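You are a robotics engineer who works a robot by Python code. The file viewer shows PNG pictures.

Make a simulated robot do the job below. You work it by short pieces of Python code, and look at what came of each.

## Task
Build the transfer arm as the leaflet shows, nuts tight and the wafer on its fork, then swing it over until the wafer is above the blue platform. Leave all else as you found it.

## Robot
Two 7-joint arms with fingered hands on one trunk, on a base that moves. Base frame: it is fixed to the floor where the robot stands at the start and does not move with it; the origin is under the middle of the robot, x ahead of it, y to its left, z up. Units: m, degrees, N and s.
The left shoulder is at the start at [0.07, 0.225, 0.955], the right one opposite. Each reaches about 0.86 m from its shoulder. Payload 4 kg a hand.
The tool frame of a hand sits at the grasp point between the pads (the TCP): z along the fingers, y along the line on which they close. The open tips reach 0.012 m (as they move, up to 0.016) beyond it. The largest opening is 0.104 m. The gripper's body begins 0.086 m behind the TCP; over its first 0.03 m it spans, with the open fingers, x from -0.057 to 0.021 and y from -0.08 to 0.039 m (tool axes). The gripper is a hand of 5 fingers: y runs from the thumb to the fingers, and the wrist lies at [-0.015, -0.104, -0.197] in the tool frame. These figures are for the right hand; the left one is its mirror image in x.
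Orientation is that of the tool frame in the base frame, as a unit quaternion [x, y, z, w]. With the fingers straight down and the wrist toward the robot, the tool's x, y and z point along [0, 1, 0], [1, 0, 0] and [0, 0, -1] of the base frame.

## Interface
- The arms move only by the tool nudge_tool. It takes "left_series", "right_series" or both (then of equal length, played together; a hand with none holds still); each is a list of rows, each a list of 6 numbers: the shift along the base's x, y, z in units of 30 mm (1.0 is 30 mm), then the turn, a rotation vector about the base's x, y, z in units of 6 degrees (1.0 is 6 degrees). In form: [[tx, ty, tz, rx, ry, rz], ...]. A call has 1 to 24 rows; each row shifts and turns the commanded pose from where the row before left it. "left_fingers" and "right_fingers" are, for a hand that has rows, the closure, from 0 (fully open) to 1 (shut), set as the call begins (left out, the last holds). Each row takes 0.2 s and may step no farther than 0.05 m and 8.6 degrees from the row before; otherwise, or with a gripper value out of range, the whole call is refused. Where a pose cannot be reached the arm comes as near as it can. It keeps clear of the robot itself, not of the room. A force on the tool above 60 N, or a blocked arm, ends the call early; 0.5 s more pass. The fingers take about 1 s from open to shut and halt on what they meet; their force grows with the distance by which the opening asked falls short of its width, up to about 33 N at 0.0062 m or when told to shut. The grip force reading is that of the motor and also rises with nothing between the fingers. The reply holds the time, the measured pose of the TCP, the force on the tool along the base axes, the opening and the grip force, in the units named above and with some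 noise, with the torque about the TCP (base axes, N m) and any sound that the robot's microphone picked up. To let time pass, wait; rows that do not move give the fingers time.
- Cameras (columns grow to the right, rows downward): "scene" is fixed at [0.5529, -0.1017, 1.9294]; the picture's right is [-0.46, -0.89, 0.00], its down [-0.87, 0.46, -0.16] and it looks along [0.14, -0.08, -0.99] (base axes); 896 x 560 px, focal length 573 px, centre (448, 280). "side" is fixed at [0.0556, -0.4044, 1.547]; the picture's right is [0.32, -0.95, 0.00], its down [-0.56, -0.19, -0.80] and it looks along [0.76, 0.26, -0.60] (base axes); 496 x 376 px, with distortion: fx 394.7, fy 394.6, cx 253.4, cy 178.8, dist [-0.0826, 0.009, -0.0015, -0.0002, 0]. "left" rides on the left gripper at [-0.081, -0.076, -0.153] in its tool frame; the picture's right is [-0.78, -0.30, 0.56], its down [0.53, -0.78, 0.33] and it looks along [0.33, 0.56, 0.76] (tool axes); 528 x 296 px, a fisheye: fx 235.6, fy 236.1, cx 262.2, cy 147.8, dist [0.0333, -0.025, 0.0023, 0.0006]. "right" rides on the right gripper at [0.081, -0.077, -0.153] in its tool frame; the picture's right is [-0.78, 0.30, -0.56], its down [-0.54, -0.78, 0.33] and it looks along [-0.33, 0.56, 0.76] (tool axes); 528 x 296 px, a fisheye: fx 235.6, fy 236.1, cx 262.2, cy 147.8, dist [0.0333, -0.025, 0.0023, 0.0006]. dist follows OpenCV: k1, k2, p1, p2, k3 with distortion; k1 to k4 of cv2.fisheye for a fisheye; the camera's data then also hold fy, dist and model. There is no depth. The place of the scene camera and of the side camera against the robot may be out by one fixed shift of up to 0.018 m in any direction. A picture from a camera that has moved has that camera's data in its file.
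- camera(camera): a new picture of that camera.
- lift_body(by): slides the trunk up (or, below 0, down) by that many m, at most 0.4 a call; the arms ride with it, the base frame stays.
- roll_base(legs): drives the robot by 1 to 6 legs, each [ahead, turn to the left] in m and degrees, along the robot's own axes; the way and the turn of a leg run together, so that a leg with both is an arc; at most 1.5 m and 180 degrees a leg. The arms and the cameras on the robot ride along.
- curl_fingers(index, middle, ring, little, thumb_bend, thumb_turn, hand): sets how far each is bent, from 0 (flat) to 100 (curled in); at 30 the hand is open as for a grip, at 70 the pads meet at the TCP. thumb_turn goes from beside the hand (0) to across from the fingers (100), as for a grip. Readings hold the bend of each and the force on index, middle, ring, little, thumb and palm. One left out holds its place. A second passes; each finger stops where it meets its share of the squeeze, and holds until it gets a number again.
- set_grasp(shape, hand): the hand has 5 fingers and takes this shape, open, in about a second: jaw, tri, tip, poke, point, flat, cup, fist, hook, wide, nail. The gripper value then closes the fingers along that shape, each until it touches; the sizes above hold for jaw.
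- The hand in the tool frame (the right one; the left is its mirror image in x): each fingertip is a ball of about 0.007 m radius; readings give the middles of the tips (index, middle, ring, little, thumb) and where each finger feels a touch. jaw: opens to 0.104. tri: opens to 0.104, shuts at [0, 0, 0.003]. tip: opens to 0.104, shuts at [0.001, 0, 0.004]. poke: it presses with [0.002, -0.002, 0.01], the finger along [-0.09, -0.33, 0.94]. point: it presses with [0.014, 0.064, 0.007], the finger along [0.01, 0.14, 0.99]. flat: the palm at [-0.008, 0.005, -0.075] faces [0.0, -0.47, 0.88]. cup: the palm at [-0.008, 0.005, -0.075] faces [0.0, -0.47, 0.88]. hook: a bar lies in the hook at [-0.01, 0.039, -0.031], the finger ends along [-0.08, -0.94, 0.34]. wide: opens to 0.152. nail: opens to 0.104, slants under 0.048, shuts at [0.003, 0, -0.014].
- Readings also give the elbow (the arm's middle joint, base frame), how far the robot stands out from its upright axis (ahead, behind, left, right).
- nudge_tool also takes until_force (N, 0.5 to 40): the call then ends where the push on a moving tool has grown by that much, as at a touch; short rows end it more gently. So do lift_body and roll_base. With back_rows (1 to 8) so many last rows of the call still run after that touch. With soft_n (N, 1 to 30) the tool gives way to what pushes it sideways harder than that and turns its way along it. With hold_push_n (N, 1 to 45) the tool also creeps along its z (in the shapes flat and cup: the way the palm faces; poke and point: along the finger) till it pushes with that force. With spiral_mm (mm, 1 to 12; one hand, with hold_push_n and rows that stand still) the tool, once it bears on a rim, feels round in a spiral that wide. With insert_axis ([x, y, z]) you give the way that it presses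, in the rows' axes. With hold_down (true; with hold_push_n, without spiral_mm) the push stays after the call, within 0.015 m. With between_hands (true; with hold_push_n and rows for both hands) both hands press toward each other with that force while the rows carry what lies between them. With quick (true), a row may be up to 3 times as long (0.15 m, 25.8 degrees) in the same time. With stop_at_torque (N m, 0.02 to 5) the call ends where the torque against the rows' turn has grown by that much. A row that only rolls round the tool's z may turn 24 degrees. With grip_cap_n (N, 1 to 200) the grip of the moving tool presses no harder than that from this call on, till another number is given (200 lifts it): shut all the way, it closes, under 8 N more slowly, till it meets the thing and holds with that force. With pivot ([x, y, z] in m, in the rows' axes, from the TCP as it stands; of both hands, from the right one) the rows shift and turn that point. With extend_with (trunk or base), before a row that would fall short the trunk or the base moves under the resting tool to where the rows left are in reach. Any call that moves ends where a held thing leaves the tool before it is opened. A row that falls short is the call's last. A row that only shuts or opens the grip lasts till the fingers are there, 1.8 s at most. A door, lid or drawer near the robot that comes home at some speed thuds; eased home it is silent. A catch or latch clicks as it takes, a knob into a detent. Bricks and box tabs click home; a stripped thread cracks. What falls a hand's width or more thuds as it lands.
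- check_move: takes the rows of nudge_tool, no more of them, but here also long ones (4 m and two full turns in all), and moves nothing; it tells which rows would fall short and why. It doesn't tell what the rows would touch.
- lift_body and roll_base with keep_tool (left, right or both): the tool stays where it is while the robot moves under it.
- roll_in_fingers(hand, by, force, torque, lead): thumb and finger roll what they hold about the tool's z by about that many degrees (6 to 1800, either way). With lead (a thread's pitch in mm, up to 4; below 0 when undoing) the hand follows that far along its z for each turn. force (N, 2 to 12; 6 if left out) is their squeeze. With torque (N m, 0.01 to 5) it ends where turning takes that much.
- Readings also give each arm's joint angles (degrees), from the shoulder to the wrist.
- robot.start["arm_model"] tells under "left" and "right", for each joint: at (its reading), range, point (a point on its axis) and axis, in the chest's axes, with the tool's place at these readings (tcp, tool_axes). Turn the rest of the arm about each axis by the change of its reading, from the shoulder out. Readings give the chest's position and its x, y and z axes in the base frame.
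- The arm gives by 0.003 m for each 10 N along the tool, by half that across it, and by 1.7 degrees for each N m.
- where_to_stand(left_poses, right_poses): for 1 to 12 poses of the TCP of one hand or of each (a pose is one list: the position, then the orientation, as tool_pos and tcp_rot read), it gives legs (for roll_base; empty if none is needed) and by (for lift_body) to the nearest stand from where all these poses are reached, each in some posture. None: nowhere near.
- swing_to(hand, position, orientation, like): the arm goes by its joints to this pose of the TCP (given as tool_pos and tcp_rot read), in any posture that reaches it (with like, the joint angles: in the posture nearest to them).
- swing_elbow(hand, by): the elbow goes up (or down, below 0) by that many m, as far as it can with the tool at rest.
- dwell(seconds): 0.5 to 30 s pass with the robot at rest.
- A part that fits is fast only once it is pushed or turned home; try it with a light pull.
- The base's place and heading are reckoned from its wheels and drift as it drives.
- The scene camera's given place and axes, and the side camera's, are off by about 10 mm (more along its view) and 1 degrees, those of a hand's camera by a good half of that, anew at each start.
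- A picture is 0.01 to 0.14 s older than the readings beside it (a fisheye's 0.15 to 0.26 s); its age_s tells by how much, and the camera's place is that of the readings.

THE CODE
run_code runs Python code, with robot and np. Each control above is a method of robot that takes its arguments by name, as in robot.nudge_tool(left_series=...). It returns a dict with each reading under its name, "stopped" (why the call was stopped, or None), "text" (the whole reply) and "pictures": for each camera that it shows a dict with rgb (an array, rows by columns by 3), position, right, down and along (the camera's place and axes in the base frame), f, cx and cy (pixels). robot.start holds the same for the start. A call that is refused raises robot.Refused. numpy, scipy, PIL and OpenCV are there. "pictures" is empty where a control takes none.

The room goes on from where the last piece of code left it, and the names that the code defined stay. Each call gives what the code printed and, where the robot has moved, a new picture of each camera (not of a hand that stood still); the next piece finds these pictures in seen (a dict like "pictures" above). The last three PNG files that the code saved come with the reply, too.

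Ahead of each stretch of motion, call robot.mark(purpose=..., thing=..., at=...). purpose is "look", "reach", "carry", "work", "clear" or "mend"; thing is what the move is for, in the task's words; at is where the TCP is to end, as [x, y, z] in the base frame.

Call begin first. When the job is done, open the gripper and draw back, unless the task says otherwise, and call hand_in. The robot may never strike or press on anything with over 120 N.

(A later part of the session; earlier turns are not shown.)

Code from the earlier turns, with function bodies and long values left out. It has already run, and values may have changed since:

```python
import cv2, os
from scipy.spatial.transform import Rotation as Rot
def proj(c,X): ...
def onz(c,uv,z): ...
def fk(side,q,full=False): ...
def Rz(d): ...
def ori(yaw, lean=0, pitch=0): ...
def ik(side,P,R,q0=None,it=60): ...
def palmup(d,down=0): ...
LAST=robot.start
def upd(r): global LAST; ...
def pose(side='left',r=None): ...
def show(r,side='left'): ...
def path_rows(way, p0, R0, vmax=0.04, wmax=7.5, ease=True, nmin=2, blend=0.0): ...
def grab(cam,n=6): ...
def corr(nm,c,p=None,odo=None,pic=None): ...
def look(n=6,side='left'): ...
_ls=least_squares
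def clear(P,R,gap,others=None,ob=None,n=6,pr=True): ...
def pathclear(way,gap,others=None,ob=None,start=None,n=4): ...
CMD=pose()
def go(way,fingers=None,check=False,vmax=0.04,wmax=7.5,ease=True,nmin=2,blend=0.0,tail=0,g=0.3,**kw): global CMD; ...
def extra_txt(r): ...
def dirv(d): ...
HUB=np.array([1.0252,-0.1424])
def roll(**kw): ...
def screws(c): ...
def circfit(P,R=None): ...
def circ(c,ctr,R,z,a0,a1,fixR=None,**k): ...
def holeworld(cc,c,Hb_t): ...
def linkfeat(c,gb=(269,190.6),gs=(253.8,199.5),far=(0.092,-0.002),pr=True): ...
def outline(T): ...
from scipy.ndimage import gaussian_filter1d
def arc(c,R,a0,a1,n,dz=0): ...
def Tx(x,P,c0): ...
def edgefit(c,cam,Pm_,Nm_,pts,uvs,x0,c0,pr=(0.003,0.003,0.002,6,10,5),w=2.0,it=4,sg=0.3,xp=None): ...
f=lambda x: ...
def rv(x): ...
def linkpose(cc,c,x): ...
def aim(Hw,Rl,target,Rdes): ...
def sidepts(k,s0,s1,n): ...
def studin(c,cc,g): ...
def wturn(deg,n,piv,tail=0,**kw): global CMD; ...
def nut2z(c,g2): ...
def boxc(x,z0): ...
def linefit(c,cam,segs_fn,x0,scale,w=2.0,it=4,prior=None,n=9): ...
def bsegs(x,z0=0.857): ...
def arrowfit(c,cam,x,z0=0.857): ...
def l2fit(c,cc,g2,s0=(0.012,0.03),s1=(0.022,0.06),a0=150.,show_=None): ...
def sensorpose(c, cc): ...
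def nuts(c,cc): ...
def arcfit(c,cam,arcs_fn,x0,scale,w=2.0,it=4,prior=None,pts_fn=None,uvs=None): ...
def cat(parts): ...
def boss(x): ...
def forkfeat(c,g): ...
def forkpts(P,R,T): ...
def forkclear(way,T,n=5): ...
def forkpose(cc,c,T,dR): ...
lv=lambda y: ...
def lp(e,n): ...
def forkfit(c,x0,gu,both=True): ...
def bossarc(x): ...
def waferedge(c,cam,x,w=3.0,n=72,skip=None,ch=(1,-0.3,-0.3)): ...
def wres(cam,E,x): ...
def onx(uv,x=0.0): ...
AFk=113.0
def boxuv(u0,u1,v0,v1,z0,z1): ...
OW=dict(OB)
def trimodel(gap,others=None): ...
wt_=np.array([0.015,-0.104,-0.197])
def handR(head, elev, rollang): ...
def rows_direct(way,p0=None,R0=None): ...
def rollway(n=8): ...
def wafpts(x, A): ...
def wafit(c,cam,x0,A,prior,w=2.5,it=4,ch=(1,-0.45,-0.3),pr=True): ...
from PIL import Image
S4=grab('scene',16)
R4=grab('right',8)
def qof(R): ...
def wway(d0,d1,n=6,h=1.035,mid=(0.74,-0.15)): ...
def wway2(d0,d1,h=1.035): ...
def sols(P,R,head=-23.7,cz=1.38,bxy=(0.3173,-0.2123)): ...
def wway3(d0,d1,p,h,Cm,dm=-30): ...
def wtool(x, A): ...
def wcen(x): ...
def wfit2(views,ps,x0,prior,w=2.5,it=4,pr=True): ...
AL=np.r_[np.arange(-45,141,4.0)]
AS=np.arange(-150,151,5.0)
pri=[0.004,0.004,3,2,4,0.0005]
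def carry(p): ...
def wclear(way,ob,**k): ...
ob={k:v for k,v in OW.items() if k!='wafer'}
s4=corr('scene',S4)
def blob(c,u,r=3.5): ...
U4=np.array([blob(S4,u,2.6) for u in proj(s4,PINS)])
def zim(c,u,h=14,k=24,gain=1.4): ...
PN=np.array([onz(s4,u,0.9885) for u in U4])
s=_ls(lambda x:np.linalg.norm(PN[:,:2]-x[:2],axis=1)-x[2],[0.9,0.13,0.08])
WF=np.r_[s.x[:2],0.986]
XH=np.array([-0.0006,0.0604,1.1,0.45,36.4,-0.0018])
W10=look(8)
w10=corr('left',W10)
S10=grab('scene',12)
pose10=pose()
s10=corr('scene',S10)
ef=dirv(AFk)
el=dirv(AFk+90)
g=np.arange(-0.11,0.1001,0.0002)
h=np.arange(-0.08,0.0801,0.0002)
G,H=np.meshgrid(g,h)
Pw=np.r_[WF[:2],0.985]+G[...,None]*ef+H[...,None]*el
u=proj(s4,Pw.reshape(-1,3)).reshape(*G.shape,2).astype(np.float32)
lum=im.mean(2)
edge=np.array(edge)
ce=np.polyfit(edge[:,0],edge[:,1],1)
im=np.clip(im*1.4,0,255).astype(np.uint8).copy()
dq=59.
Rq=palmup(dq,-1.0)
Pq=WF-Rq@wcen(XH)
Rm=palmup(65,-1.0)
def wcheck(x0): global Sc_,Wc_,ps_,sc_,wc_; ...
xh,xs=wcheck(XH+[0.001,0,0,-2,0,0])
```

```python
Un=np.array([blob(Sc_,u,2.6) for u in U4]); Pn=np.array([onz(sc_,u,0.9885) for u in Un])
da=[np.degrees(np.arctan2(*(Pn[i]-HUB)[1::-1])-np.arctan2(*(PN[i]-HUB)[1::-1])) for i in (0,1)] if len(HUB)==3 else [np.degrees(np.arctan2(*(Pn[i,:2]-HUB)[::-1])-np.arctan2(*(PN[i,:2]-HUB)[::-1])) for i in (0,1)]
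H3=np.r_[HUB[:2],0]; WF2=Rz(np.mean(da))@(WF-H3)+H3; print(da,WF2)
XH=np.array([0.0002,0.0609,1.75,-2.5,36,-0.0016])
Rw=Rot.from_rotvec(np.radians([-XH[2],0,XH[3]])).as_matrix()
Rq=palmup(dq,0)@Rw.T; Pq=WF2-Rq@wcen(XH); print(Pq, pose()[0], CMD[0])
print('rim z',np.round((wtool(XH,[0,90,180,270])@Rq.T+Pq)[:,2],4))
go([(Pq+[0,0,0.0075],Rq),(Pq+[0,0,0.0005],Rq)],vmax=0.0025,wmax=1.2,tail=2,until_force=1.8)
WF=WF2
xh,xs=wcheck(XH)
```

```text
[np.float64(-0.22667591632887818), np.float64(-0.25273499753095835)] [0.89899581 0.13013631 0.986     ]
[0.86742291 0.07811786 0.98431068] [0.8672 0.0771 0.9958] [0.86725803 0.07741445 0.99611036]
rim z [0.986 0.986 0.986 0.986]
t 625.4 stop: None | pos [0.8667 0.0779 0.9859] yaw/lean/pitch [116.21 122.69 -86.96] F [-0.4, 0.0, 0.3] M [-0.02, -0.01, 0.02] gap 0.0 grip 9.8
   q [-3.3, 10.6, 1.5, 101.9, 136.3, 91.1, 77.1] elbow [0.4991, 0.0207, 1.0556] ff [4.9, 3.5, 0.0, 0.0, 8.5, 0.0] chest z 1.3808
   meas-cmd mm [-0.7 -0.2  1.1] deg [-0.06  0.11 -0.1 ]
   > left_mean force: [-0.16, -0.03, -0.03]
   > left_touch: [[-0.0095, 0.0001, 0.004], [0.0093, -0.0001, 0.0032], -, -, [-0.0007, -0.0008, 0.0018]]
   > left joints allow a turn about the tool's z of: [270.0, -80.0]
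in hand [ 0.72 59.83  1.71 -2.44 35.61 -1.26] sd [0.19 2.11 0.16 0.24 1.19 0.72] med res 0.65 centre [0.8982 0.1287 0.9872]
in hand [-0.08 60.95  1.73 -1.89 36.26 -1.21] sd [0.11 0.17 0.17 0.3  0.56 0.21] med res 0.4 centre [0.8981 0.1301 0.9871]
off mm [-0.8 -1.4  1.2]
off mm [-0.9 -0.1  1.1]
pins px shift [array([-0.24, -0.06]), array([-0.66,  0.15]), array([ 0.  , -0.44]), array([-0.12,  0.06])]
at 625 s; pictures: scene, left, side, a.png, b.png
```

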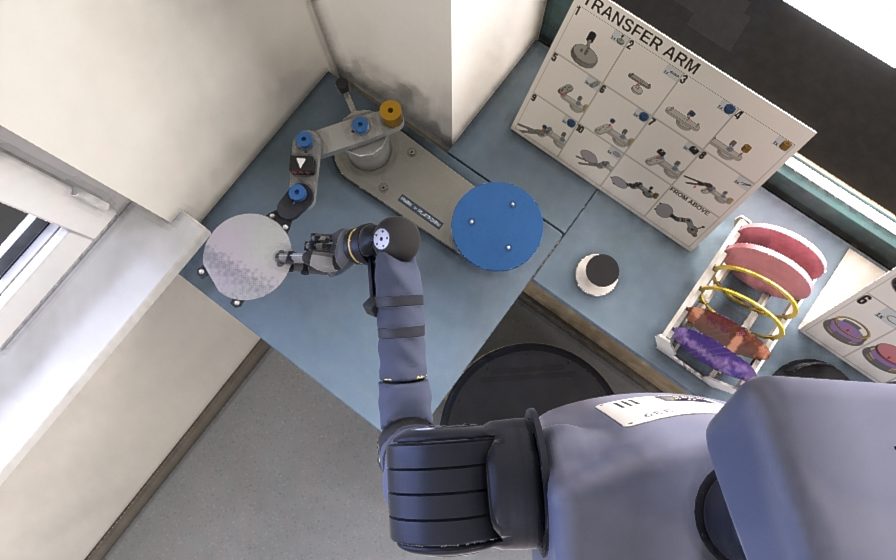

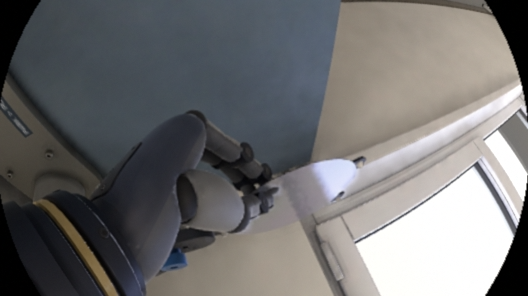

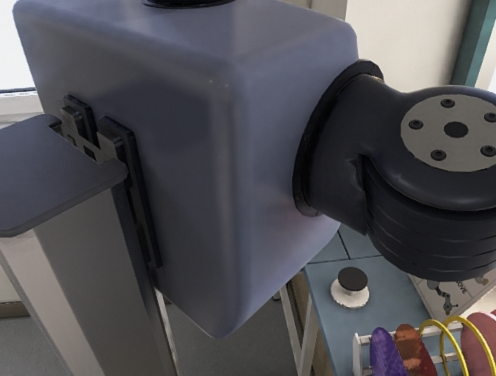

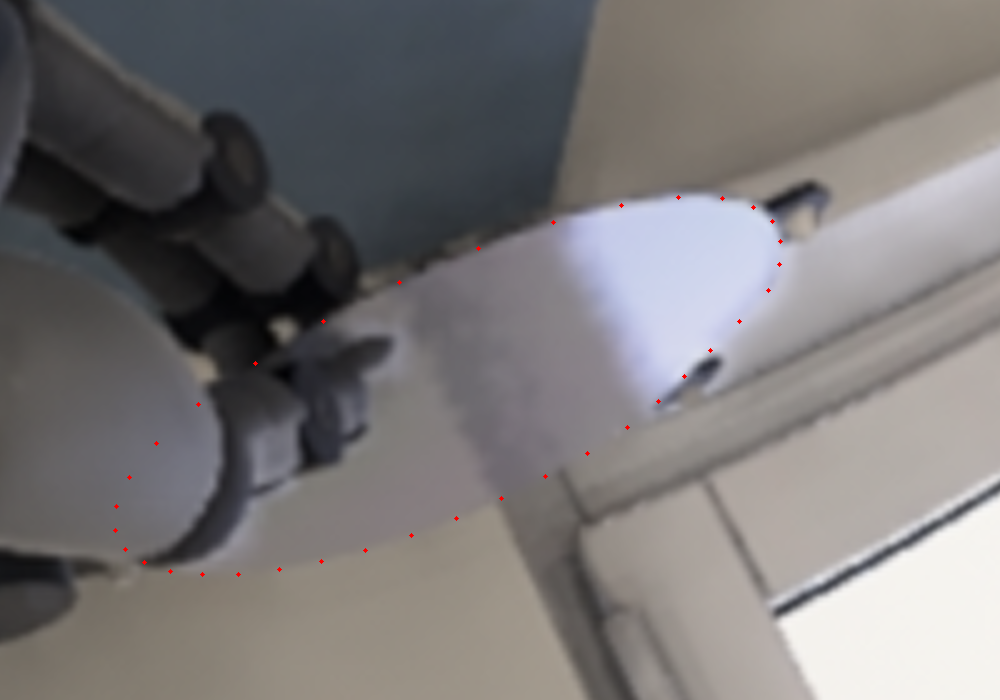

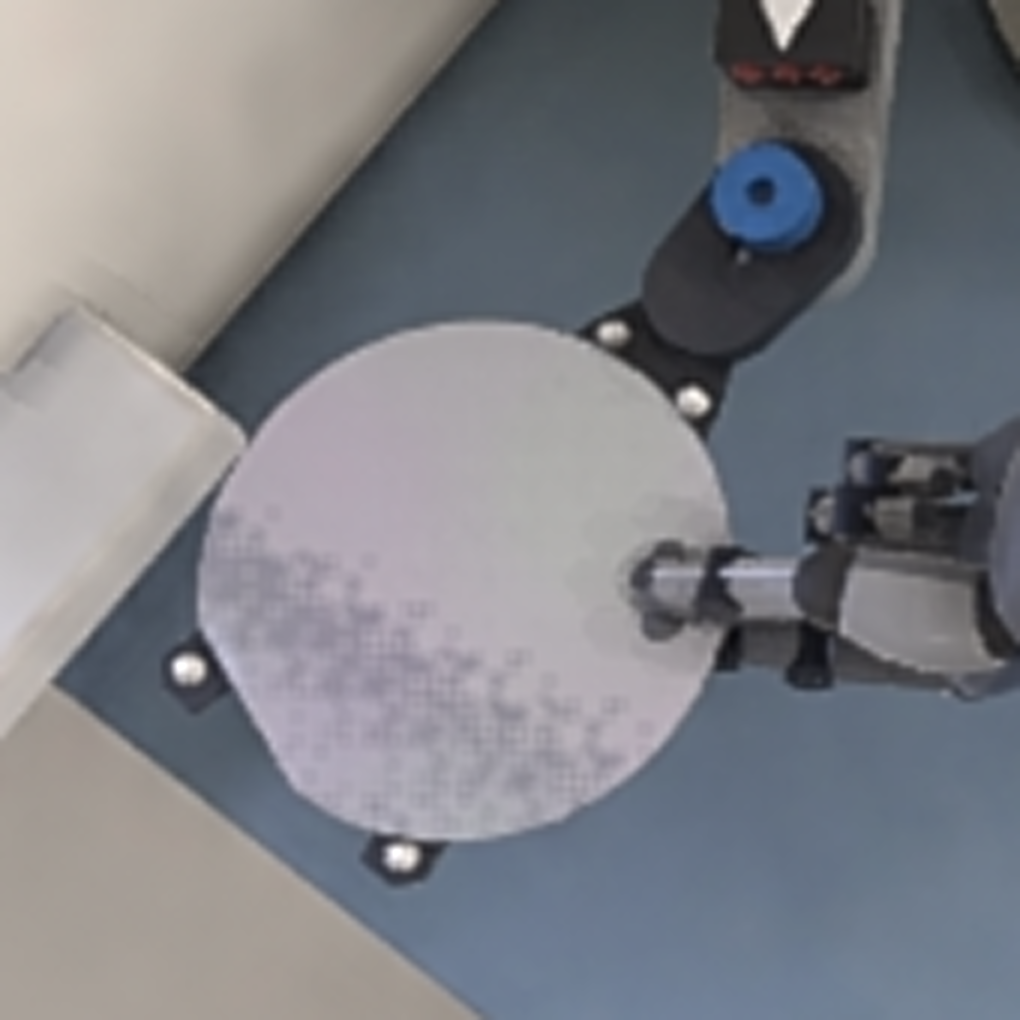

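```python
print(LAST['text'][-600:])
p,R=CMD; Pb=p-0.045*dirv(dq)
robot.mark(purpose='clear',thing='wafer',at=[float(x) for x in Pb])
rows=[[0.]*6]*3
r=upd(robot.nudge_tool(left_series=rows,left_fingers=0.76)); show(r); extra_txt(r); print(r['left_fingertips'])
if r['left_finger_gap']>0.015 and max(r['left_finger forces'])<0.6:
    go([(Pb,R)],vmax=0.02)
S11=grab('scene',12); s11=corr('scene',S11); W11=look(8); w11=corr('left',W11)
im=cv2.resize(S11['rgb'][160:330,170:340],None,fx=6,fy=6,interpolation=cv2.INTER_CUBIC); Image.fromarray(im).save('b.png')
im=cv2.resize(W11['rgb'],None,fx=5,fy=5,interpolation=cv2.INTER_CUBIC); Image.fromarray(im[600:1300,1000:2200]).save('a.png')
```

```text
, 0.0, 0.0, 0.0]
right_fingertips: [[0.0059, 0.0576, 0.0019], [-0.0104, 0.0587, 0.0038], [-0.0284, 0.0596, -0.0001], [-0.0428, 0.0561, -0.0191], [0.0001, -0.0591, 0.0022]]
right_joint angles: [110.0, 48.5, -53.7, 107.0, -94.6, 115.4, -126.1]
right_elbow: [0.3884, -0.7472, 1.4703]
left joints allow a turn about the tool's z of: [270.0, -80.0]
trunk travel left (down, up): [-0.876, 0.064]
robot x, y, heading: [0.3172, -0.2108, -23.7]
stands out: [0.53, 0.27, 0.501, 0.541]
chest position: [0.3172, -0.2119, 1.3808]
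chest axes: [[0.9158, -0.4016, 0.0], [0.4016, 0.9158, 0.0001], [0.0, -0.0001, 1.0]]
t 627.2 stop: None | pos [0.867  0.0781 0.9861] yaw/lean/pitch [115.01 123.81 -87.01] F [0.0, 0.9, 0.3] M [0.0, 0.01, 0.0] gap 0.0259 grip 0.2
   q [-3.3, 10.6, 1.5, 101.9, 136.3, 91.1, 77.1] elbow [0.4991, 0.0207, 1.0556] ff [0.0, 0.0, 0.1, 0.0, 0.1, 0.0] chest z 1.3808
   > left_mean force: [0.13, 0.16, -0.08]
   > left joints allow a turn about the tool's z of: [270.0, -80.0]
[[-0.0085, 0.0193, 0.0039], [0.0092, 0.018, 0.0042], [0.0251, -0.0074, -0.0558], [0.0356, -0.0081, -0.0617], [-0.0003, -0.0197, 0.0033]]
t 628.5 stop: None | pos [0.8426 0.0398 0.9853] yaw/lean/pitch [115.01 123.81 -87.01] F [1.3, -0.5, 0.5] M [0.03, 0.0, -0.02] gap 0.0259 grip 0.0
   q [-4.1, 6.8, -3.1, 103.9, 131.7, 94.6, 78.7] elbow [0.483, 0.0042, 1.0526] ff [0.0, 0.1, 0.0, 0.1, 0.1, 0.1] chest z 1.3809
   meas-cmd mm [-1.4  0.3  0.2] deg [-0.07 -0.   -0.15]
   > left joints allow a turn about the tool's z of: [260.0, -80.0]
at 628 s; pictures: scene, left, side, b.png, a.png
```

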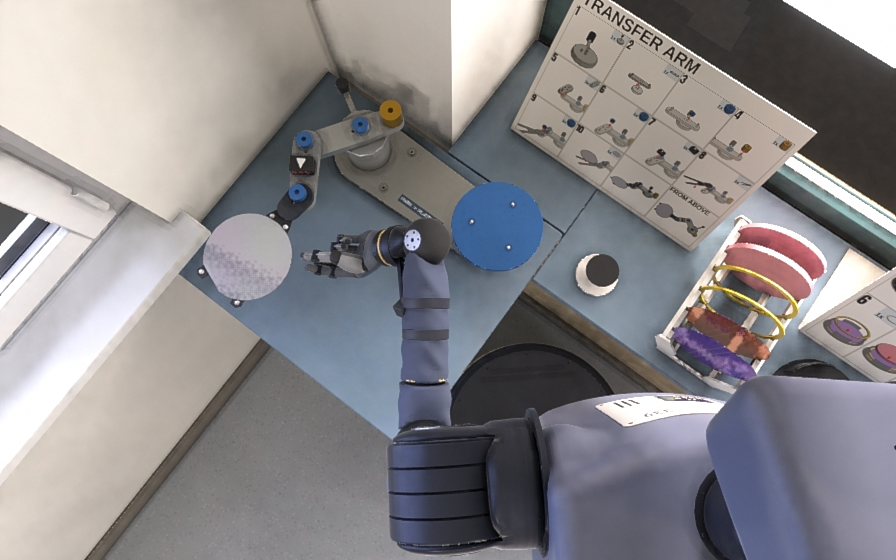

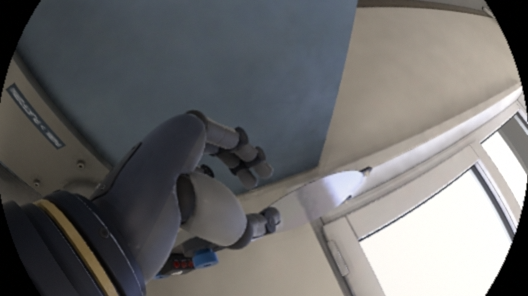

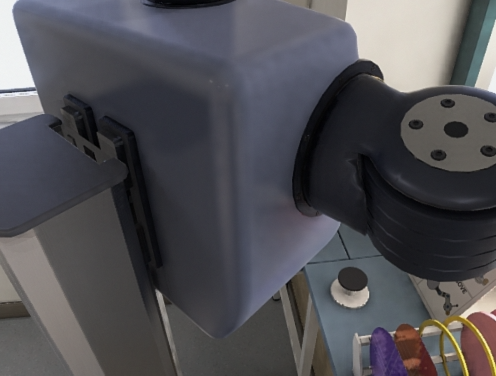

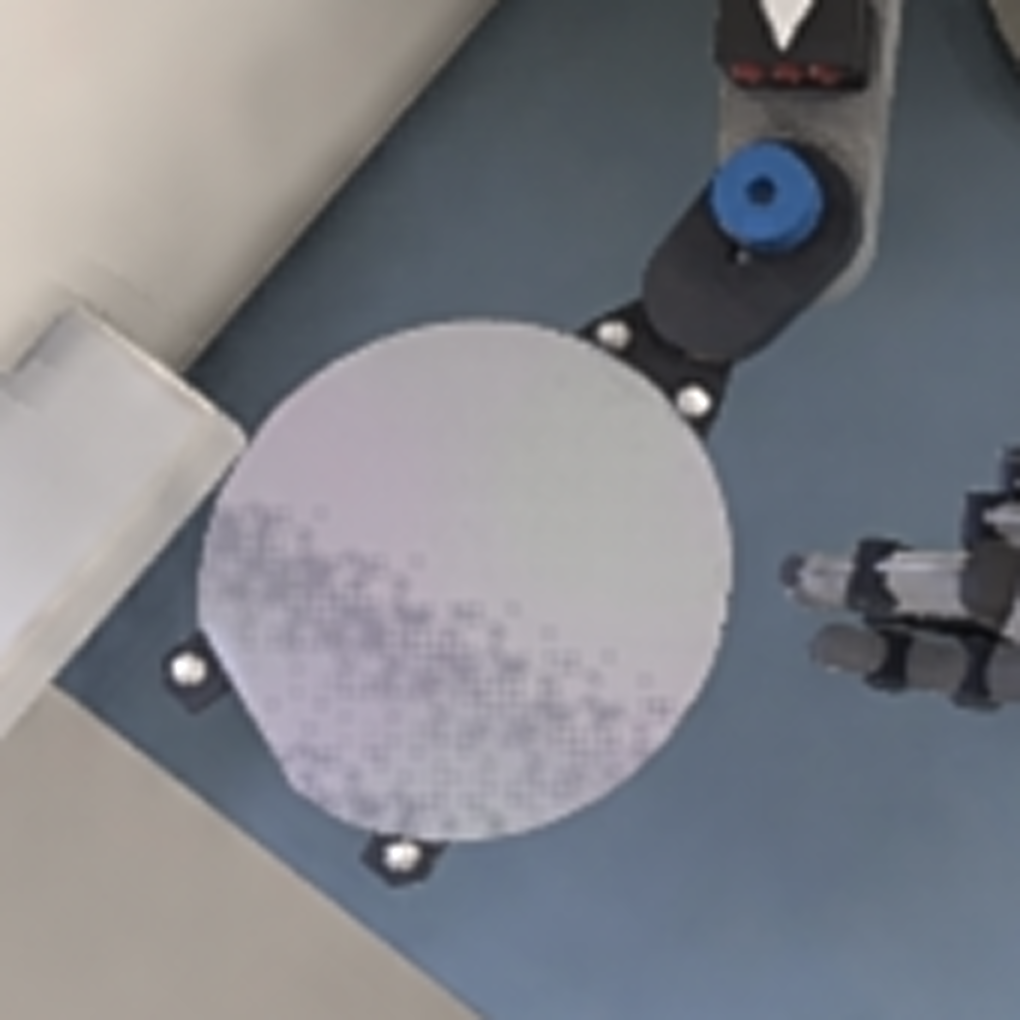

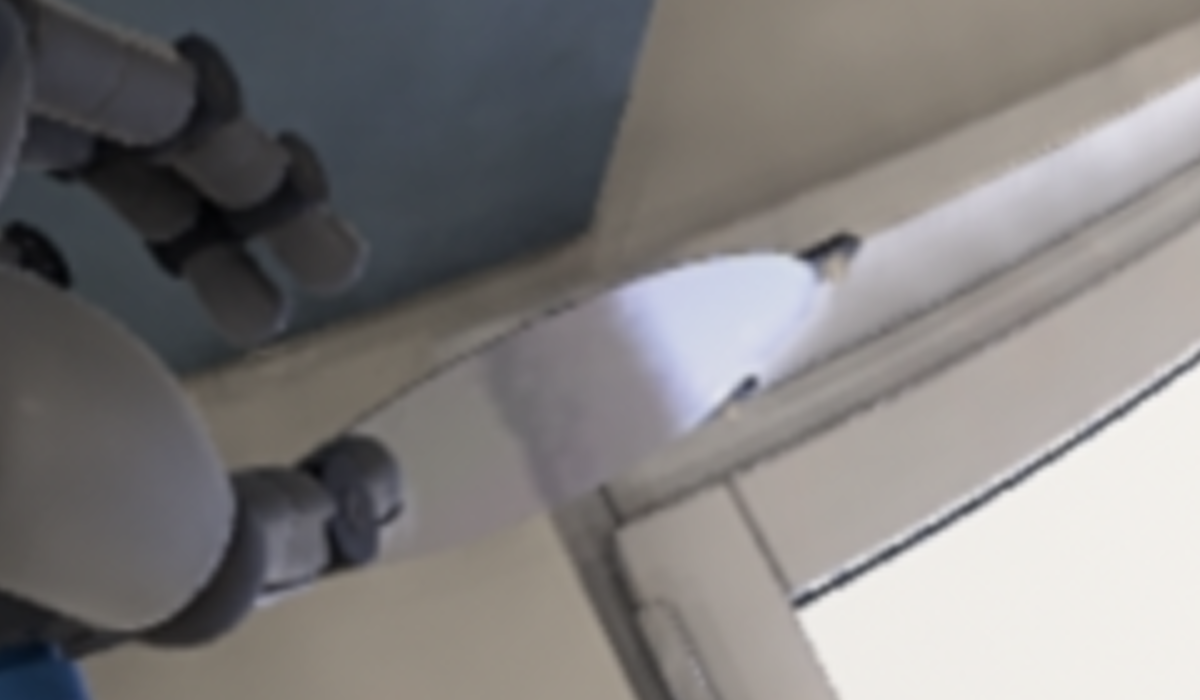

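```python
xf,_=wafit(W11,w11,[*WF,0,0,95],np.r_[np.arange(20,200,4.)],[0.002,0.002,0.003,3,3,2])
xfs,_=wafit(S11,s11,[*WF,0,0,95],np.arange(0,360,4.),[0.003,0.003,0.0005,0.3,0.3,3])
PL=np.array([0.7555,-0.2724,0.96])
ang=lambda v: np.degrees(np.arctan2(v[1],v[0]))
print('wafer r,ang',np.linalg.norm((xfs[:3]-H3)[:2]),ang(xfs[:3]-H3),'platform',np.linalg.norm((PL-H3)[:2]),ang(PL-H3)%360)
KN=np.array([1.124,-0.150,0.962])
OW['wafer']=lambda q:(lambda d:np.hypot(max(np.hypot(d[0],d[1])-0.075,0),max(abs(d[2])-0.001,0)))(q-WF)
static={k:OW[k] for k in('wall','pillar','table','plate','platform','sill')}
moving={k:OW[k] for k in OW if k not in static and k not in('knob','counter','stand','rack')}
for yaw in [-40,-25,-10,5,20,35,50]:
    P=np.r_[KN[:2],0.950]; R=ori(yaw)
    a=clear(P,R,0.045,'tri',static,pr=False)[:2]; b=clear(P,R,0.045,'tri',moving,pr=False)[:2]
    dist,out=sols(P,R); 
    br={}
    for mg,q,el in out:
        key=(int(q[5]>0),int(q[6]>0))
        if key not in br or mg>br[key][0]: br[key]=(round(mg),np.round(q).astype(int).tolist())
    print(yaw,[(float(x),y,z) for x,y,z in a+b],round(dist,3)); print('      ',br)
a,(x0,y0,k)=zim(S11,proj(s11,KN[None])[0],30,16); a=a.copy()
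for z in (0.93,0.962):
  for q in proj(s11,np.array([np.r_[KN[:2],z]+0.011*dirv(t) for t in range(0,360,30)])): cv2.circle(a,(int((q[0]-x0+0.5)*k),int((q[1]-y0+0.5)*k)),2,(255,0,0),-1)
Image.fromarray(a).save('a.png')
```

```text
wafer [0.8951 0.1293 0.9858] [ 2.35  1.3  81.05] sd [1.4 2.1 0.7] [0.3 0.2 8.7] rms 4.27
wafer [0.8985 0.1303 0.9864] [ 0.32 -0.1  95.1 ] sd [0.2 0.1 0.6] [0.2 0.2 0.5] rms 1.94
wafer r,ang 0.30066578952738865 114.92071451317871 platform 0.29939620906083625 205.7348597122223
-40 [(3.6, 'pillar', 'midPIP'), (33.4, 'wall', 'litMCP'), (2.9, 'lever', 'thtip'), (22.6, 'hub', 'thIP')] 0.628
       {(0, 0): (29, [51, 20, -4, 31, 39, -53, -41]), (1, 1): (29, [52, 23, -14, 31, -133, 51, 142])}
-25 [(12.9, 'pillar', 'idxPIP'), (35.2, 'wall', 'litMCP'), (-3.5, 'lever', 'thtip'), (17.6, 'hub', 'thIP')] 0.613
       {(0, 0): (39, [46, 16, 4, 41, 20, -53, -20]), (1, 1): (22, [77, -1, 121, 41, 115, 38, 111]), (0, 1): (39, [72, 36, -104, 41, 94, -26, 8])}
-10 [(18.6, 'pillar', 'idxPIP'), (35.2, 'wall', 'midPIP'), (-5.5, 'lever', 'thtip'), (15.2, 'hub', 'thIP')] 0.605
       {(0, 1): (44, [44, 21, -14, 46, 18, -52, 11]), (1, 0): (38, [74, 35, -109, 46, -109, 29, -134]), (0, 0): (34, [44, 11, 9, 46, 2, -54, -1]), (1, 1): (19, [81, -3, 128, 46, 104, 26, 127])}
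5 [(-9.7, 'pillar', 'cam'), (30.7, 'wall', 'midPIP'), (-5.5, 'lever', 'thtip'), (15.5, 'hub', 'thIP')] 0.605
       {(0, 1): (44, [71, 33, -101, 46, 55, -41, 67]), (1, 0): (40, [73, 33, -107, 46, -121, 39, -112]), (0, 0): (17, [53, -6, 51, 46, -41, -48, -1]), (1, 1): (11, [76, -9, 115, 46, 94, 25, 161])}
20 [(-36.2, 'pillar', 'cam'), (30.0, 'wall', 'midPIP'), (-0.1, 'lever', 'thtip'), (18.6, 'hub', 'thIP')] 0.612
       {(0, 1): (40, [48, 17, -20, 42, -3, -62, 52]), (1, 0): (40, [73, 29, -106, 42, -124, 49, -98])}
35 [(-57.5, 'pillar', 'cam'), (32.9, 'wall', 'midPIP'), (6.3, 'lever', 'thtip'), (24.0, 'hub', 'thIP')] 0.626
       {(0, 1): (30, [52, 8, -1, 32, -27, -64, 62]), (1, 0): (30, [69, 22, -94, 32, -131, 60, -92])}
50 [(-72.1, 'pillar', 'cam'), (39.4, 'wall', 'midPIP'), (11.6, 'lever', 'thtip'), (31.1, 'hub', 'thIP')] 0.647
       {}
at 628 s; pictures: a.png
```

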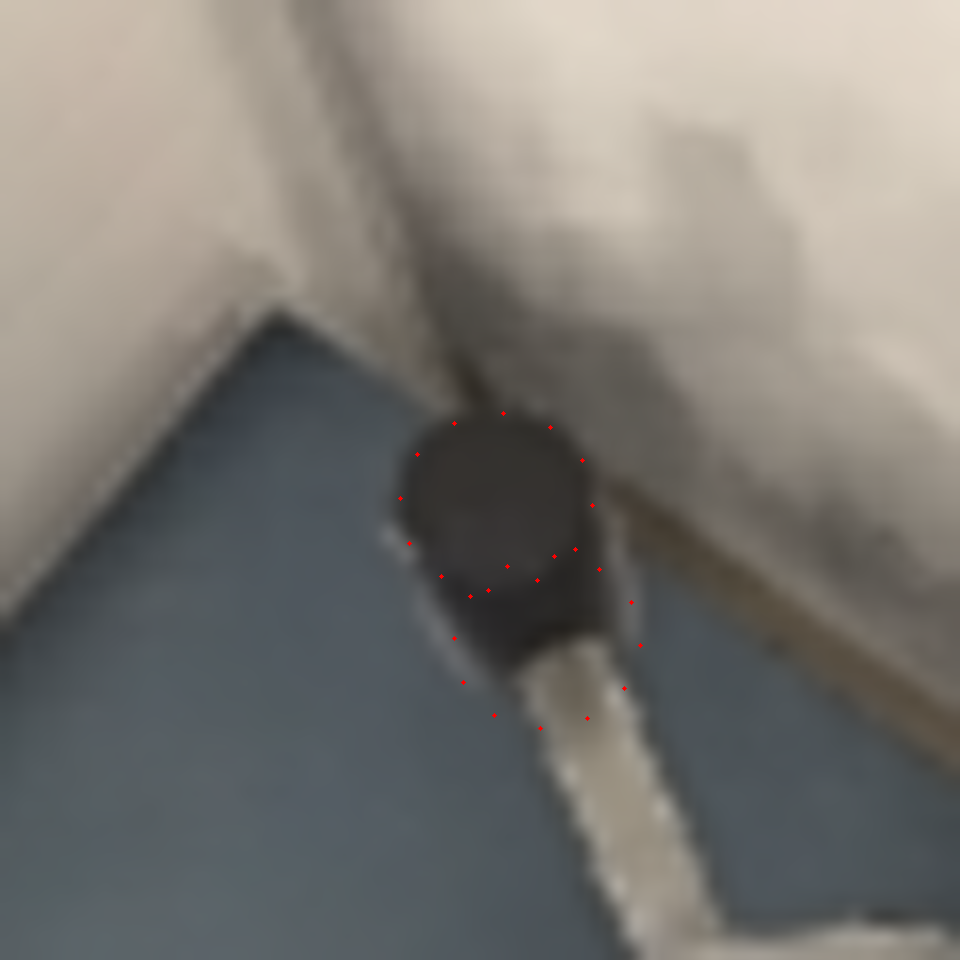

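```python
xf,_=wafit(W11,w11,[0.8985,0.1303,0.9864,0,0,95],np.r_[np.arange(36,70,3.),np.arange(96,136,3.),np.arange(156,225,3.)],[0.0005,0.0005,0.003,3,3,1],w=1.5)
im=cv2.resize(W11['rgb'],None,fx=7,fy=7,interpolation=cv2.INTER_CUBIC)
for q in proj(w11,wafpts([0.8985,0.1303,0.9864,0,0,95],np.arange(0,360,8.))): cv2.circle(im,(int((q[0]+0.5)*7),int((q[1]+0.5)*7)),2,(255,0,0),-1)
Image.fromarray(im[1050:1750,1700:2800]).save('a.png')
a,_=zim(R4,(58,55),22,22); Image.fromarray(a).save('b.png')
yk=-15.; Pk=np.r_[KN[:2],0.955]
def arcway(P,R,deg,n): return [(H3+Rz(deg*(i+1)/n)@(P-H3),Rz(deg*(i+1)/n)@R) for i in range(n)]
def toknob(h1,e1,h2,e2):
    return [(np.array([0.84,0.01,1.07]),handR(45,28,-160)),(np.array([0.90,-0.03,1.14]),handR(h1,e1,-100)),(np.array([0.99,-0.08,1.14]),handR(h2,e2,-40)),
            (np.array([1.085,-0.125,1.07]),handR(-18,45,-5)),(Pk+[0,0,0.05],ori(yk))]
for prm in [(15,25,-15,35),(10,15,-22,20),(5,5,-28,15),(0,0,-35,15)]:
    way=toknob(*prm)
    r=robot.check_move(left_series=rows_direct(way+[(Pk,ori(yk))]+arcway(Pk,ori(yk),91,4)))
    print(prm,len(path_rows(way,*CMD,0.045,8.4,True,2,0.8)),r['text'][:170].replace('\n',' '))
    pathclear(way,0.04,'tri',OW,n=4)
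```

```text
wafer [0.8953 0.1308 0.9857] [ 1.84  1.34 93.43] sd [0.6 0.8 0.3] [0.2 0.2 1.9] rms 2.63
(15, 25, -15, 35) 30 left hand would fall short: row 3, 4, 5, 6, 7, 8, 9, 10 (row 3: joint 5 at its end (1 is at the shoulder); short by 0.09 m and 69.0 degrees; another posture of the arm re
[(16.9, 'pillar', 'idxPIP', [1.124, -0.15, 1.005]), (25.0, 'wafer', 'idxtip', [0.842, 0.034, 1.003]), (34.6, 'knob', 'thtip', [1.124, -0.15, 1.005]), (38.1, 'wall', 'midPIP', [1.124, -0.15, 1.005])]
(10, 15, -22, 20) 31 left hand would fall short: row 4, 5, 6, 7, 8, 9, 10 (row 4: joint 3, 5 at its end (1 is at the shoulder); short by 0.11 m and 37.0 degrees; another posture of the arm re
[(16.9, 'pillar', 'idxPIP', [1.124, -0.15, 1.005]), (25.0, 'wafer', 'idxtip', [0.842, 0.034, 1.003]), (34.6, 'knob', 'thtip', [1.124, -0.15, 1.005]), (38.1, 'wall', 'midPIP', [1.124, -0.15, 1.005])]
(5, 5, -28, 15) 31 left hand would fall short: row 4, 5, 6, 7, 8, 9, 10 (row 4: joint 5 at its end (1 is at the shoulder); short by 0.106 m and 36.0 degrees; another posture of the arm reac
[(16.9, 'pillar', 'idxPIP', [1.124, -0.15, 1.005]), (25.0, 'wafer', 'idxtip', [0.842, 0.034, 1.002]), (34.6, 'knob', 'thtip', [1.124, -0.15, 1.005]), (38.1, 'wall', 'midPIP', [1.124, -0.15, 1.005])]
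(0, 0, -35, 15) 31 left hand would fall short: row 4, 5, 6, 7, 8, 9, 10 (row 4: joint 3, 5 at its end (1 is at the shoulder); short by 0.066 m and 23.0 degrees; another posture of the arm r
[(16.9, 'pillar', 'idxPIP', [1.124, -0.15, 1.005]), (25.0, 'wafer', 'idxtip', [0.842, 0.034, 1.002]), (34.6, 'knob', 'thtip', [1.124, -0.15, 1.005]), (38.1, 'wall', 'midPIP', [1.124, -0.15, 1.005])]
at 628 s; pictures: scene, side, a.png, b.png
```

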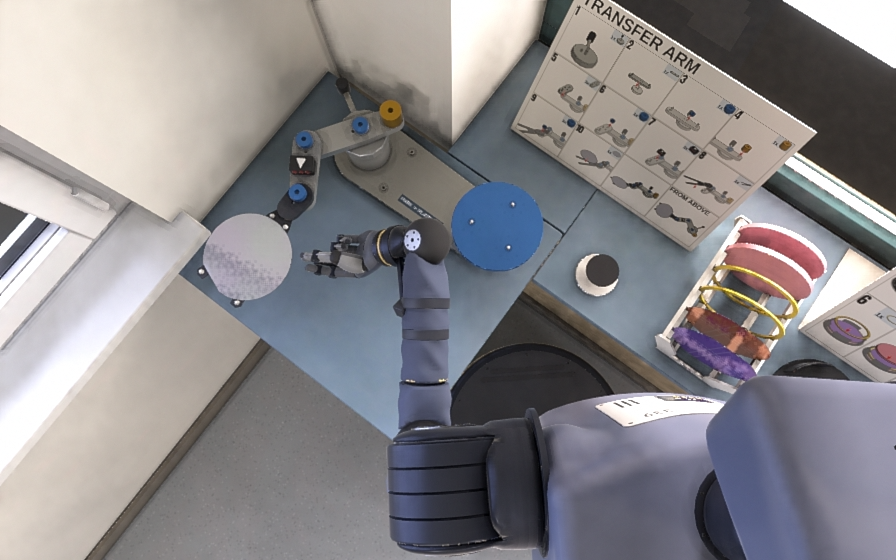

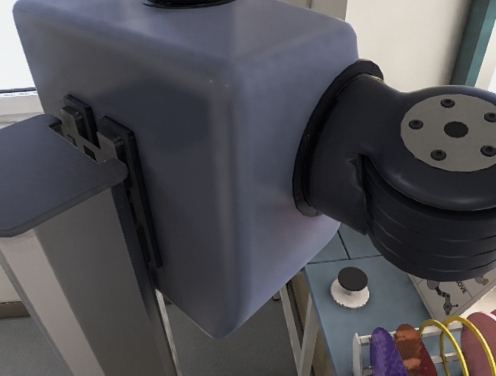

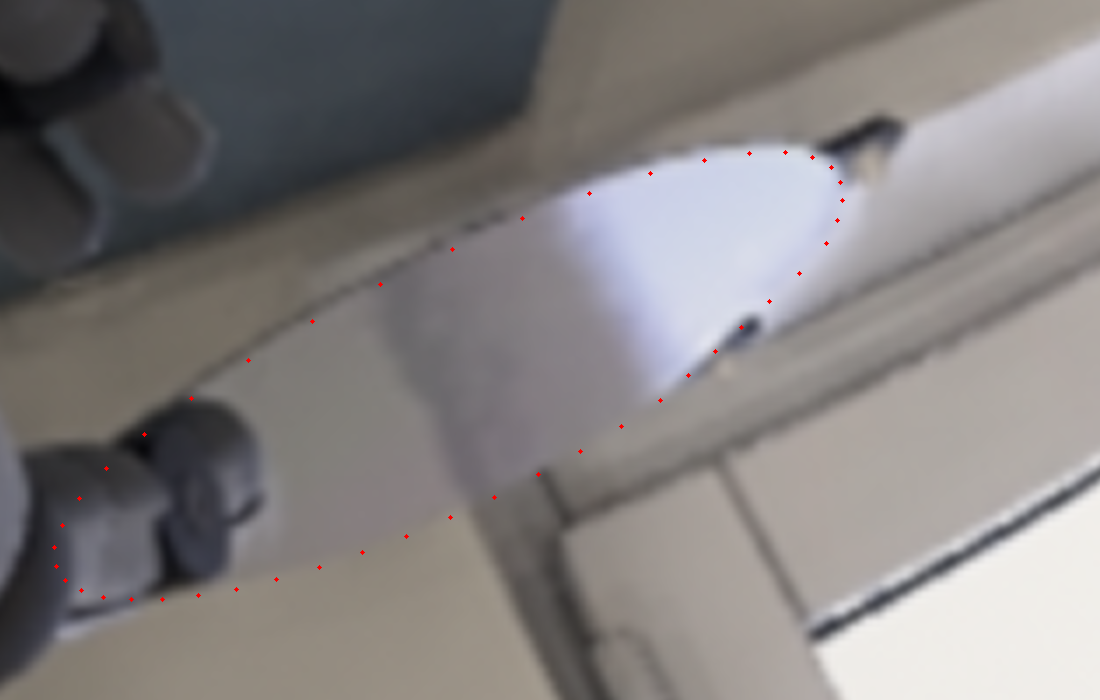

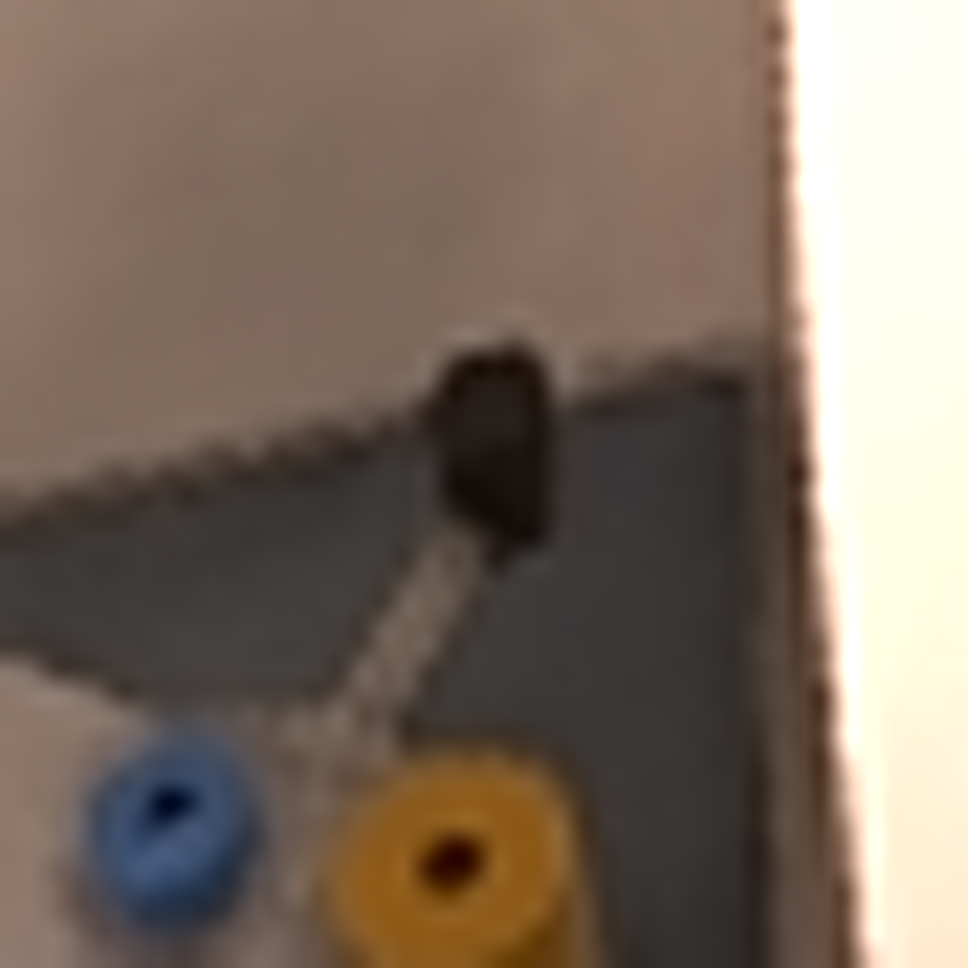

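```python
print(wt_, CMD[0]+CMD[1]@wt_)
def Wp(W,h,e,r): R=handR(h,e,r); return (np.array(W)-R@wt_,R)
def toknob(e1,e2,h2,z):
    return [Wp((0.74,-0.115,z),35,e1,-150),Wp((0.77,-0.08,z),-5,e2,-100),Wp((0.85,-0.07,z+0.05),h2,e2+18,-50),
            Wp((0.97,-0.095,1.25),-20,42,-10),(Pk+[0,0,0.05],ori(yk))]
for prm in [(10,-5,-30,1.14),(5,-15,-30,1.14),(0,-22,-30,1.14),(5,-15,-40,1.14),(5,-10,-30,1.11),(0,-20,-22,1.11)]:
    way=toknob(*prm)
    r=robot.check_move(left_series=rows_direct(way+[(Pk,ori(yk))]+arcway(Pk,ori(yk),91,4)))
    print(prm,len(path_rows(way,*CMD,0.045,8.4,True,2,0.8)),r['text'][:150].replace('\n',' '),[np.round(w[0],2).tolist() for w in way[:4]])
    pathclear(way,0.04,'tri',OW,n=4)
```

```text
[ 0.015 -0.104 -0.197] [ 0.75699695 -0.14173167  1.08253795]
(10, -5, -30, 1.14) 30 left hand would fall short: row 4, 5, 6, 7, 8, 9, 10 (row 4: joint 3, 5 at its end (1 is at the shoulder); short by 0.056 m and 25.0 degrees; another  [[0.93, 0.01, 1.14], [0.98, -0.13, 1.18], [1.02, -0.21, 1.13], [1.1, -0.16, 1.08]]
[(13.3, 'wafer', 'idxtip', [0.861, 0.033, 1.02]), (16.9, 'pillar', 'idxPIP', [1.124, -0.15, 1.005]), (33.5, 'fork', 'midDIP', [0.884, 0.025, 1.062]), (34.6, 'knob', 'thtip', [1.124, -0.15, 1.005])]
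(5, -15, -30, 1.14) 30 left hand would fall short: row 4, 5, 6, 7, 8, 9, 10 (row 4: joint 3, 5 at its end (1 is at the shoulder); short by 0.053 m and 23.0 degrees; another  [[0.92, 0.01, 1.16], [0.97, -0.13, 1.22], [1.02, -0.21, 1.17], [1.1, -0.16, 1.08]]
[(13.9, 'wafer', 'idxtip', [0.855, 0.035, 1.012]), (16.9, 'pillar', 'idxPIP', [1.124, -0.15, 1.005]), (34.6, 'knob', 'thtip', [1.124, -0.15, 1.005]), (36.6, 'fork', 'midDIP', [0.876, 0.027, 1.057])]
(0, -22, -30, 1.14) 31 left hand would fall short: row 4, 5, 6, 7, 8, 9, 10 (row 4: joint 3, 5 at its end (1 is at the shoulder); short by 0.052 m and 22.0 degrees; another  [[0.92, 0.01, 1.18], [0.96, -0.13, 1.24], [1.02, -0.21, 1.19], [1.1, -0.16, 1.08]]
[(14.4, 'wafer', 'idxtip', [0.854, 0.035, 1.013]), (16.9, 'pillar', 'idxPIP', [1.124, -0.15, 1.005]), (34.6, 'knob', 'thtip', [1.124, -0.15, 1.005]), (38.1, 'wall', 'midPIP', [1.124, -0.15, 1.005])]
(5, -15, -40, 1.14) 31 left hand would fall short: row 4, 5, 6, 7, 8, 9, 10 (row 4: joint 3, 5 at its end (1 is at the shoulder); short by 0.058 m and 21.0 degrees; another  [[0.92, 0.01, 1.16], [0.97, -0.13, 1.22], [0.99, -0.24, 1.17], [1.1, -0.16, 1.08]]
[(13.9, 'wafer', 'idxtip', [0.855, 0.035, 1.012]), (14.5, 'pillar', 'idxtip', [0.994, -0.238, 1.168]), (34.6, 'knob', 'thtip', [1.124, -0.15, 1.005]), (36.6, 'fork', 'midDIP', [0.876, 0.027, 1.056])]
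(5, -10, -30, 1.11) 30 left hand would fall short: row 4, 5, 6, 7, 8, 9, 10 (row 4: joint 3, 5 at its end (1 is at the shoulder); short by 0.042 m and 23.0 degrees; another  [[0.92, 0.01, 1.13], [0.98, -0.13, 1.17], [1.02, -0.21, 1.12], [1.1, -0.16, 1.08]]
[(12.4, 'wafer', 'idxtip', [0.861, 0.033, 1.018]), (16.9, 'pillar', 'idxPIP', [1.124, -0.15, 1.005]), (29.8, 'fork', 'midDIP', [0.885, 0.024, 1.059]), (34.6, 'knob', 'thtip', [1.124, -0.15, 1.005])]
(0, -20, -22, 1.11) 31 left hand would fall short: row 4, 5, 6, 7, 8, 9, 10 (row 4: joint 3, 5 at its end (1 is at the shoulder); short by 0.036 m and 23.0 degrees; another  [[0.92, 0.01, 1.15], [0.97, -0.13, 1.2], [1.04, -0.19, 1.16], [1.1, -0.16, 1.08]]
[(13.6, 'wafer', 'idxtip', [0.856, 0.035, 1.012]), (16.9, 'pillar', 'idxPIP', [1.124, -0.15, 1.005]), (34.2, 'fork', 'midDIP', [0.877, 0.026, 1.056]), (34.6, 'knob', 'thtip', [1.124, -0.15, 1.005])]
at 628 s; pictures: scene, side
```

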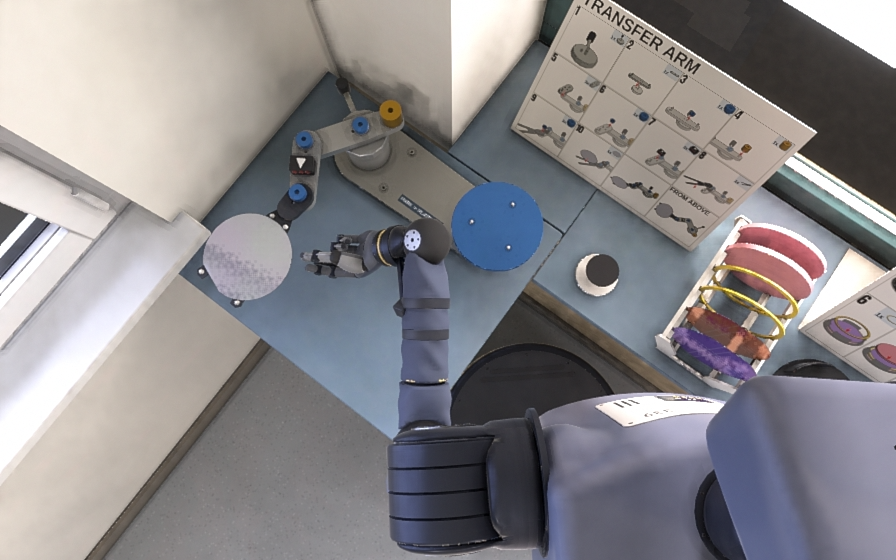

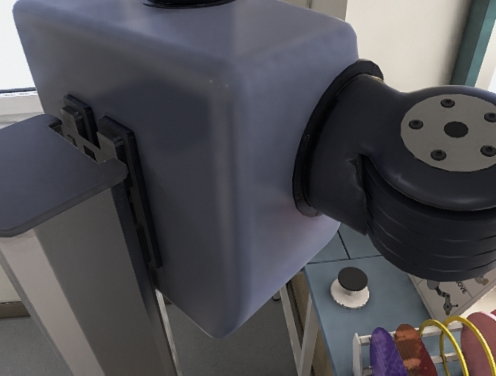

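```python
C_=Rz(-23.7); c_=np.array(LAST['chest position'])
def fkw(q):
    p,R,pts,ax=fk('left',q,True); return C_@p+c_,C_@R,pts@C_.T+c_
def ikw(P,R,q0): return ik('left',C_.T@(P-c_),C_.T@R,q0)
qn=np.array(LAST['left_joint angles']); print(np.round(fkw(qn)[0],3))
def jpath(qa,qb,n=30,pr=True):
    worst={}; out=[]
    for t in np.linspace(0,1,n+1):
        p,R,pts=fkw(qa+(qb-qa)*t); out.append(p)
        for d,k,nm in clear(p,R,0.04,'tri',OW,pr=False):
            if k not in worst or d<worst[k][0]: worst[k]=(float(d),k,nm,round(t,2))
    out=np.array(out); a,b=out[0],out[-1]; e=(b-a)/np.linalg.norm(b-a); dev=np.linalg.norm((out-a)-((out-a)@e)[:,None]*e,axis=1).max()
    print('  ',sorted(worst.values())[:4],'dev',round(dev,3),'zmin',round(out[:,2].min(),3),np.round(out[::6],2).tolist())
def best(P,R,qref):
    d,out=sols(P,R); return min(out,key=lambda o:np.abs((o[1]-qref)*[2,2,2,2,1,1,1]).sum())[1]
Pl=np.array([0.82,0.0,1.08]); Rl=CMD[1]
ql=best(Pl,Rl,qn); print('lifted',np.round(ql))
for Ph,yw in [((1.0,-0.08,1.10),-15),((1.05,-0.09,1.08),-15),((1.09,-0.12,1.05),-15),((0.95,-0.03,1.12),-15)]:
    qh=best(np.array(Ph),ori(yw),np.array([44,21,-14,46,18,-52,11])); print(Ph,np.round(qh))
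    jpath(ql,qh); jpath(qn,qh)
```

```text
[0.844 0.039 0.985]
lifted [  0.   6.  -9. 119. 126. 111.  67.]
(1.0, -0.08, 1.1) [ 25.  23.  11. 101.  19. -92.   1.]
   [(-9.6, 'pillar', 'idxtip', np.float64(0.7)), (87.9, 'nut3', 'midPIP', np.float64(0.07)), (90.6, 'sensor', 'thtip', np.float64(1.0)), (91.2, 'fork', 'midDIP', np.float64(0.03))] dev 0.292 zmin 1.081 [[0.82, 0.0, 1.08], [0.94, -0.02, 1.25], [0.97, -0.14, 1.37], [0.99, -0.25, 1.33], [1.02, -0.23, 1.19], [1.0, -0.08, 1.1]]
   [(-3.2, 'pillar', 'idxtip', np.float64(0.7)), (0.4, 'fork', 'midPIP', np.float64(0.1)), (3.6, 'wafer', 'idxtip', np.float64(0.03)), (6.5, 'nut3', 'midDIP', np.float64(0.1))] dev 0.147 zmin 0.985 [[0.84, 0.04, 0.99], [0.98, -0.01, 1.16], [1.02, -0.14, 1.28], [1.01, -0.24, 1.26], [1.02, -0.22, 1.16], [1.0, -0.08, 1.1]]
(1.05, -0.09, 1.08) [ 31.  34.  -5.  87.  28. -80.  10.]
   [(-42.6, 'pillar', 'idxtip', np.float64(0.73)), (76.1, 'nut2', 'thtip', np.float64(1.0)), (78.0, 'wall', 'midPIP', np.float64(1.0)), (78.7, 'sensor', 'thtip', np.float64(1.0))] dev 0.299 zmin 1.081 [[0.82, 0.0, 1.08], [0.95, -0.03, 1.24], [0.99, -0.16, 1.34], [1.01, -0.28, 1.3], [1.05, -0.25, 1.17], [1.05, -0.09, 1.08]]
   [(-31.2, 'pillar', 'idxtip', np.float64(0.7)), (-4.1, 'fork', 'midPIP', np.float64(0.1)), (-1.1, 'nut3', 'midDIP', np.float64(0.1)), (5.0, 'wafer', 'idxtip', np.float64(0.03))] dev 0.188 zmin 0.985 [[0.84, 0.04, 0.99], [0.99, -0.02, 1.14], [1.04, -0.15, 1.25], [1.04, -0.26, 1.23], [1.05, -0.24, 1.13], [1.05, -0.09, 1.08]]
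(1.09, -0.12, 1.05) [ 39.  30. -11.  73.  26. -71.   9.]
   [(-78.6, 'pillar', 'idxtip', np.float64(0.73)), (55.2, 'wall', 'midPIP', np.float64(1.0)), (64.0, 'nut1', 'thtip', np.float64(1.0)), (66.8, 'weight', 'thtip', np.float64(0.93))] dev 0.3 zmin 1.051 [[0.82, 0.0, 1.08], [0.95, -0.04, 1.23], [1.01, -0.17, 1.32], [1.04, -0.29, 1.28], [1.08, -0.28, 1.14], [1.09, -0.12, 1.05]]
   [(-64.3, 'pillar', 'idxtip', np.float64(0.73)), (-5.4, 'nut3', 'midPIP', np.float64(0.13)), (-2.4, 'fork', 'midPIP', np.float64(0.1)), (1.4, 'L2', 'midPIP', np.float64(0.1))] dev 0.203 zmin 0.985 [[0.84, 0.04, 0.99], [0.99, -0.02, 1.13], [1.05, -0.16, 1.23], [1.07, -0.27, 1.21], [1.08, -0.26, 1.11], [1.09, -0.12, 1.05]]
(0.95, -0.03, 1.12) [  19.   22.   22.  113.   22. -101.   -4.]
   [(39.5, 'pillar', 'idxtip', np.float64(0.7)), (88.8, 'nut3', 'midPIP', np.float64(0.07)), (91.4, 'fork', 'midDIP', np.float64(0.03)), (91.4, 'wafer', 'midtip', np.float64(0.0))] dev 0.282 zmin 1.081 [[0.82, 0.0, 1.08], [0.93, -0.01, 1.26], [0.95, -0.12, 1.39], [0.97, -0.22, 1.35], [0.99, -0.18, 1.21], [0.95, -0.03, 1.12]]
   [(1.2, 'fork', 'midDIP', np.float64(0.07)), (1.8, 'wafer', 'idxtip', np.float64(0.03)), (8.6, 'nut3', 'midPIP', np.float64(0.1)), (18.1, 'L2stud', 'midPIP', np.float64(0.1))] dev 0.129 zmin 0.985 [[0.84, 0.04, 0.99], [0.98, 0.0, 1.17], [1.0, -0.11, 1.3], [0.99, -0.21, 1.28], [0.99, -0.17, 1.18], [0.95, -0.03, 1.12]]
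at 628 s; pictures: none, as the robot has not moved
```

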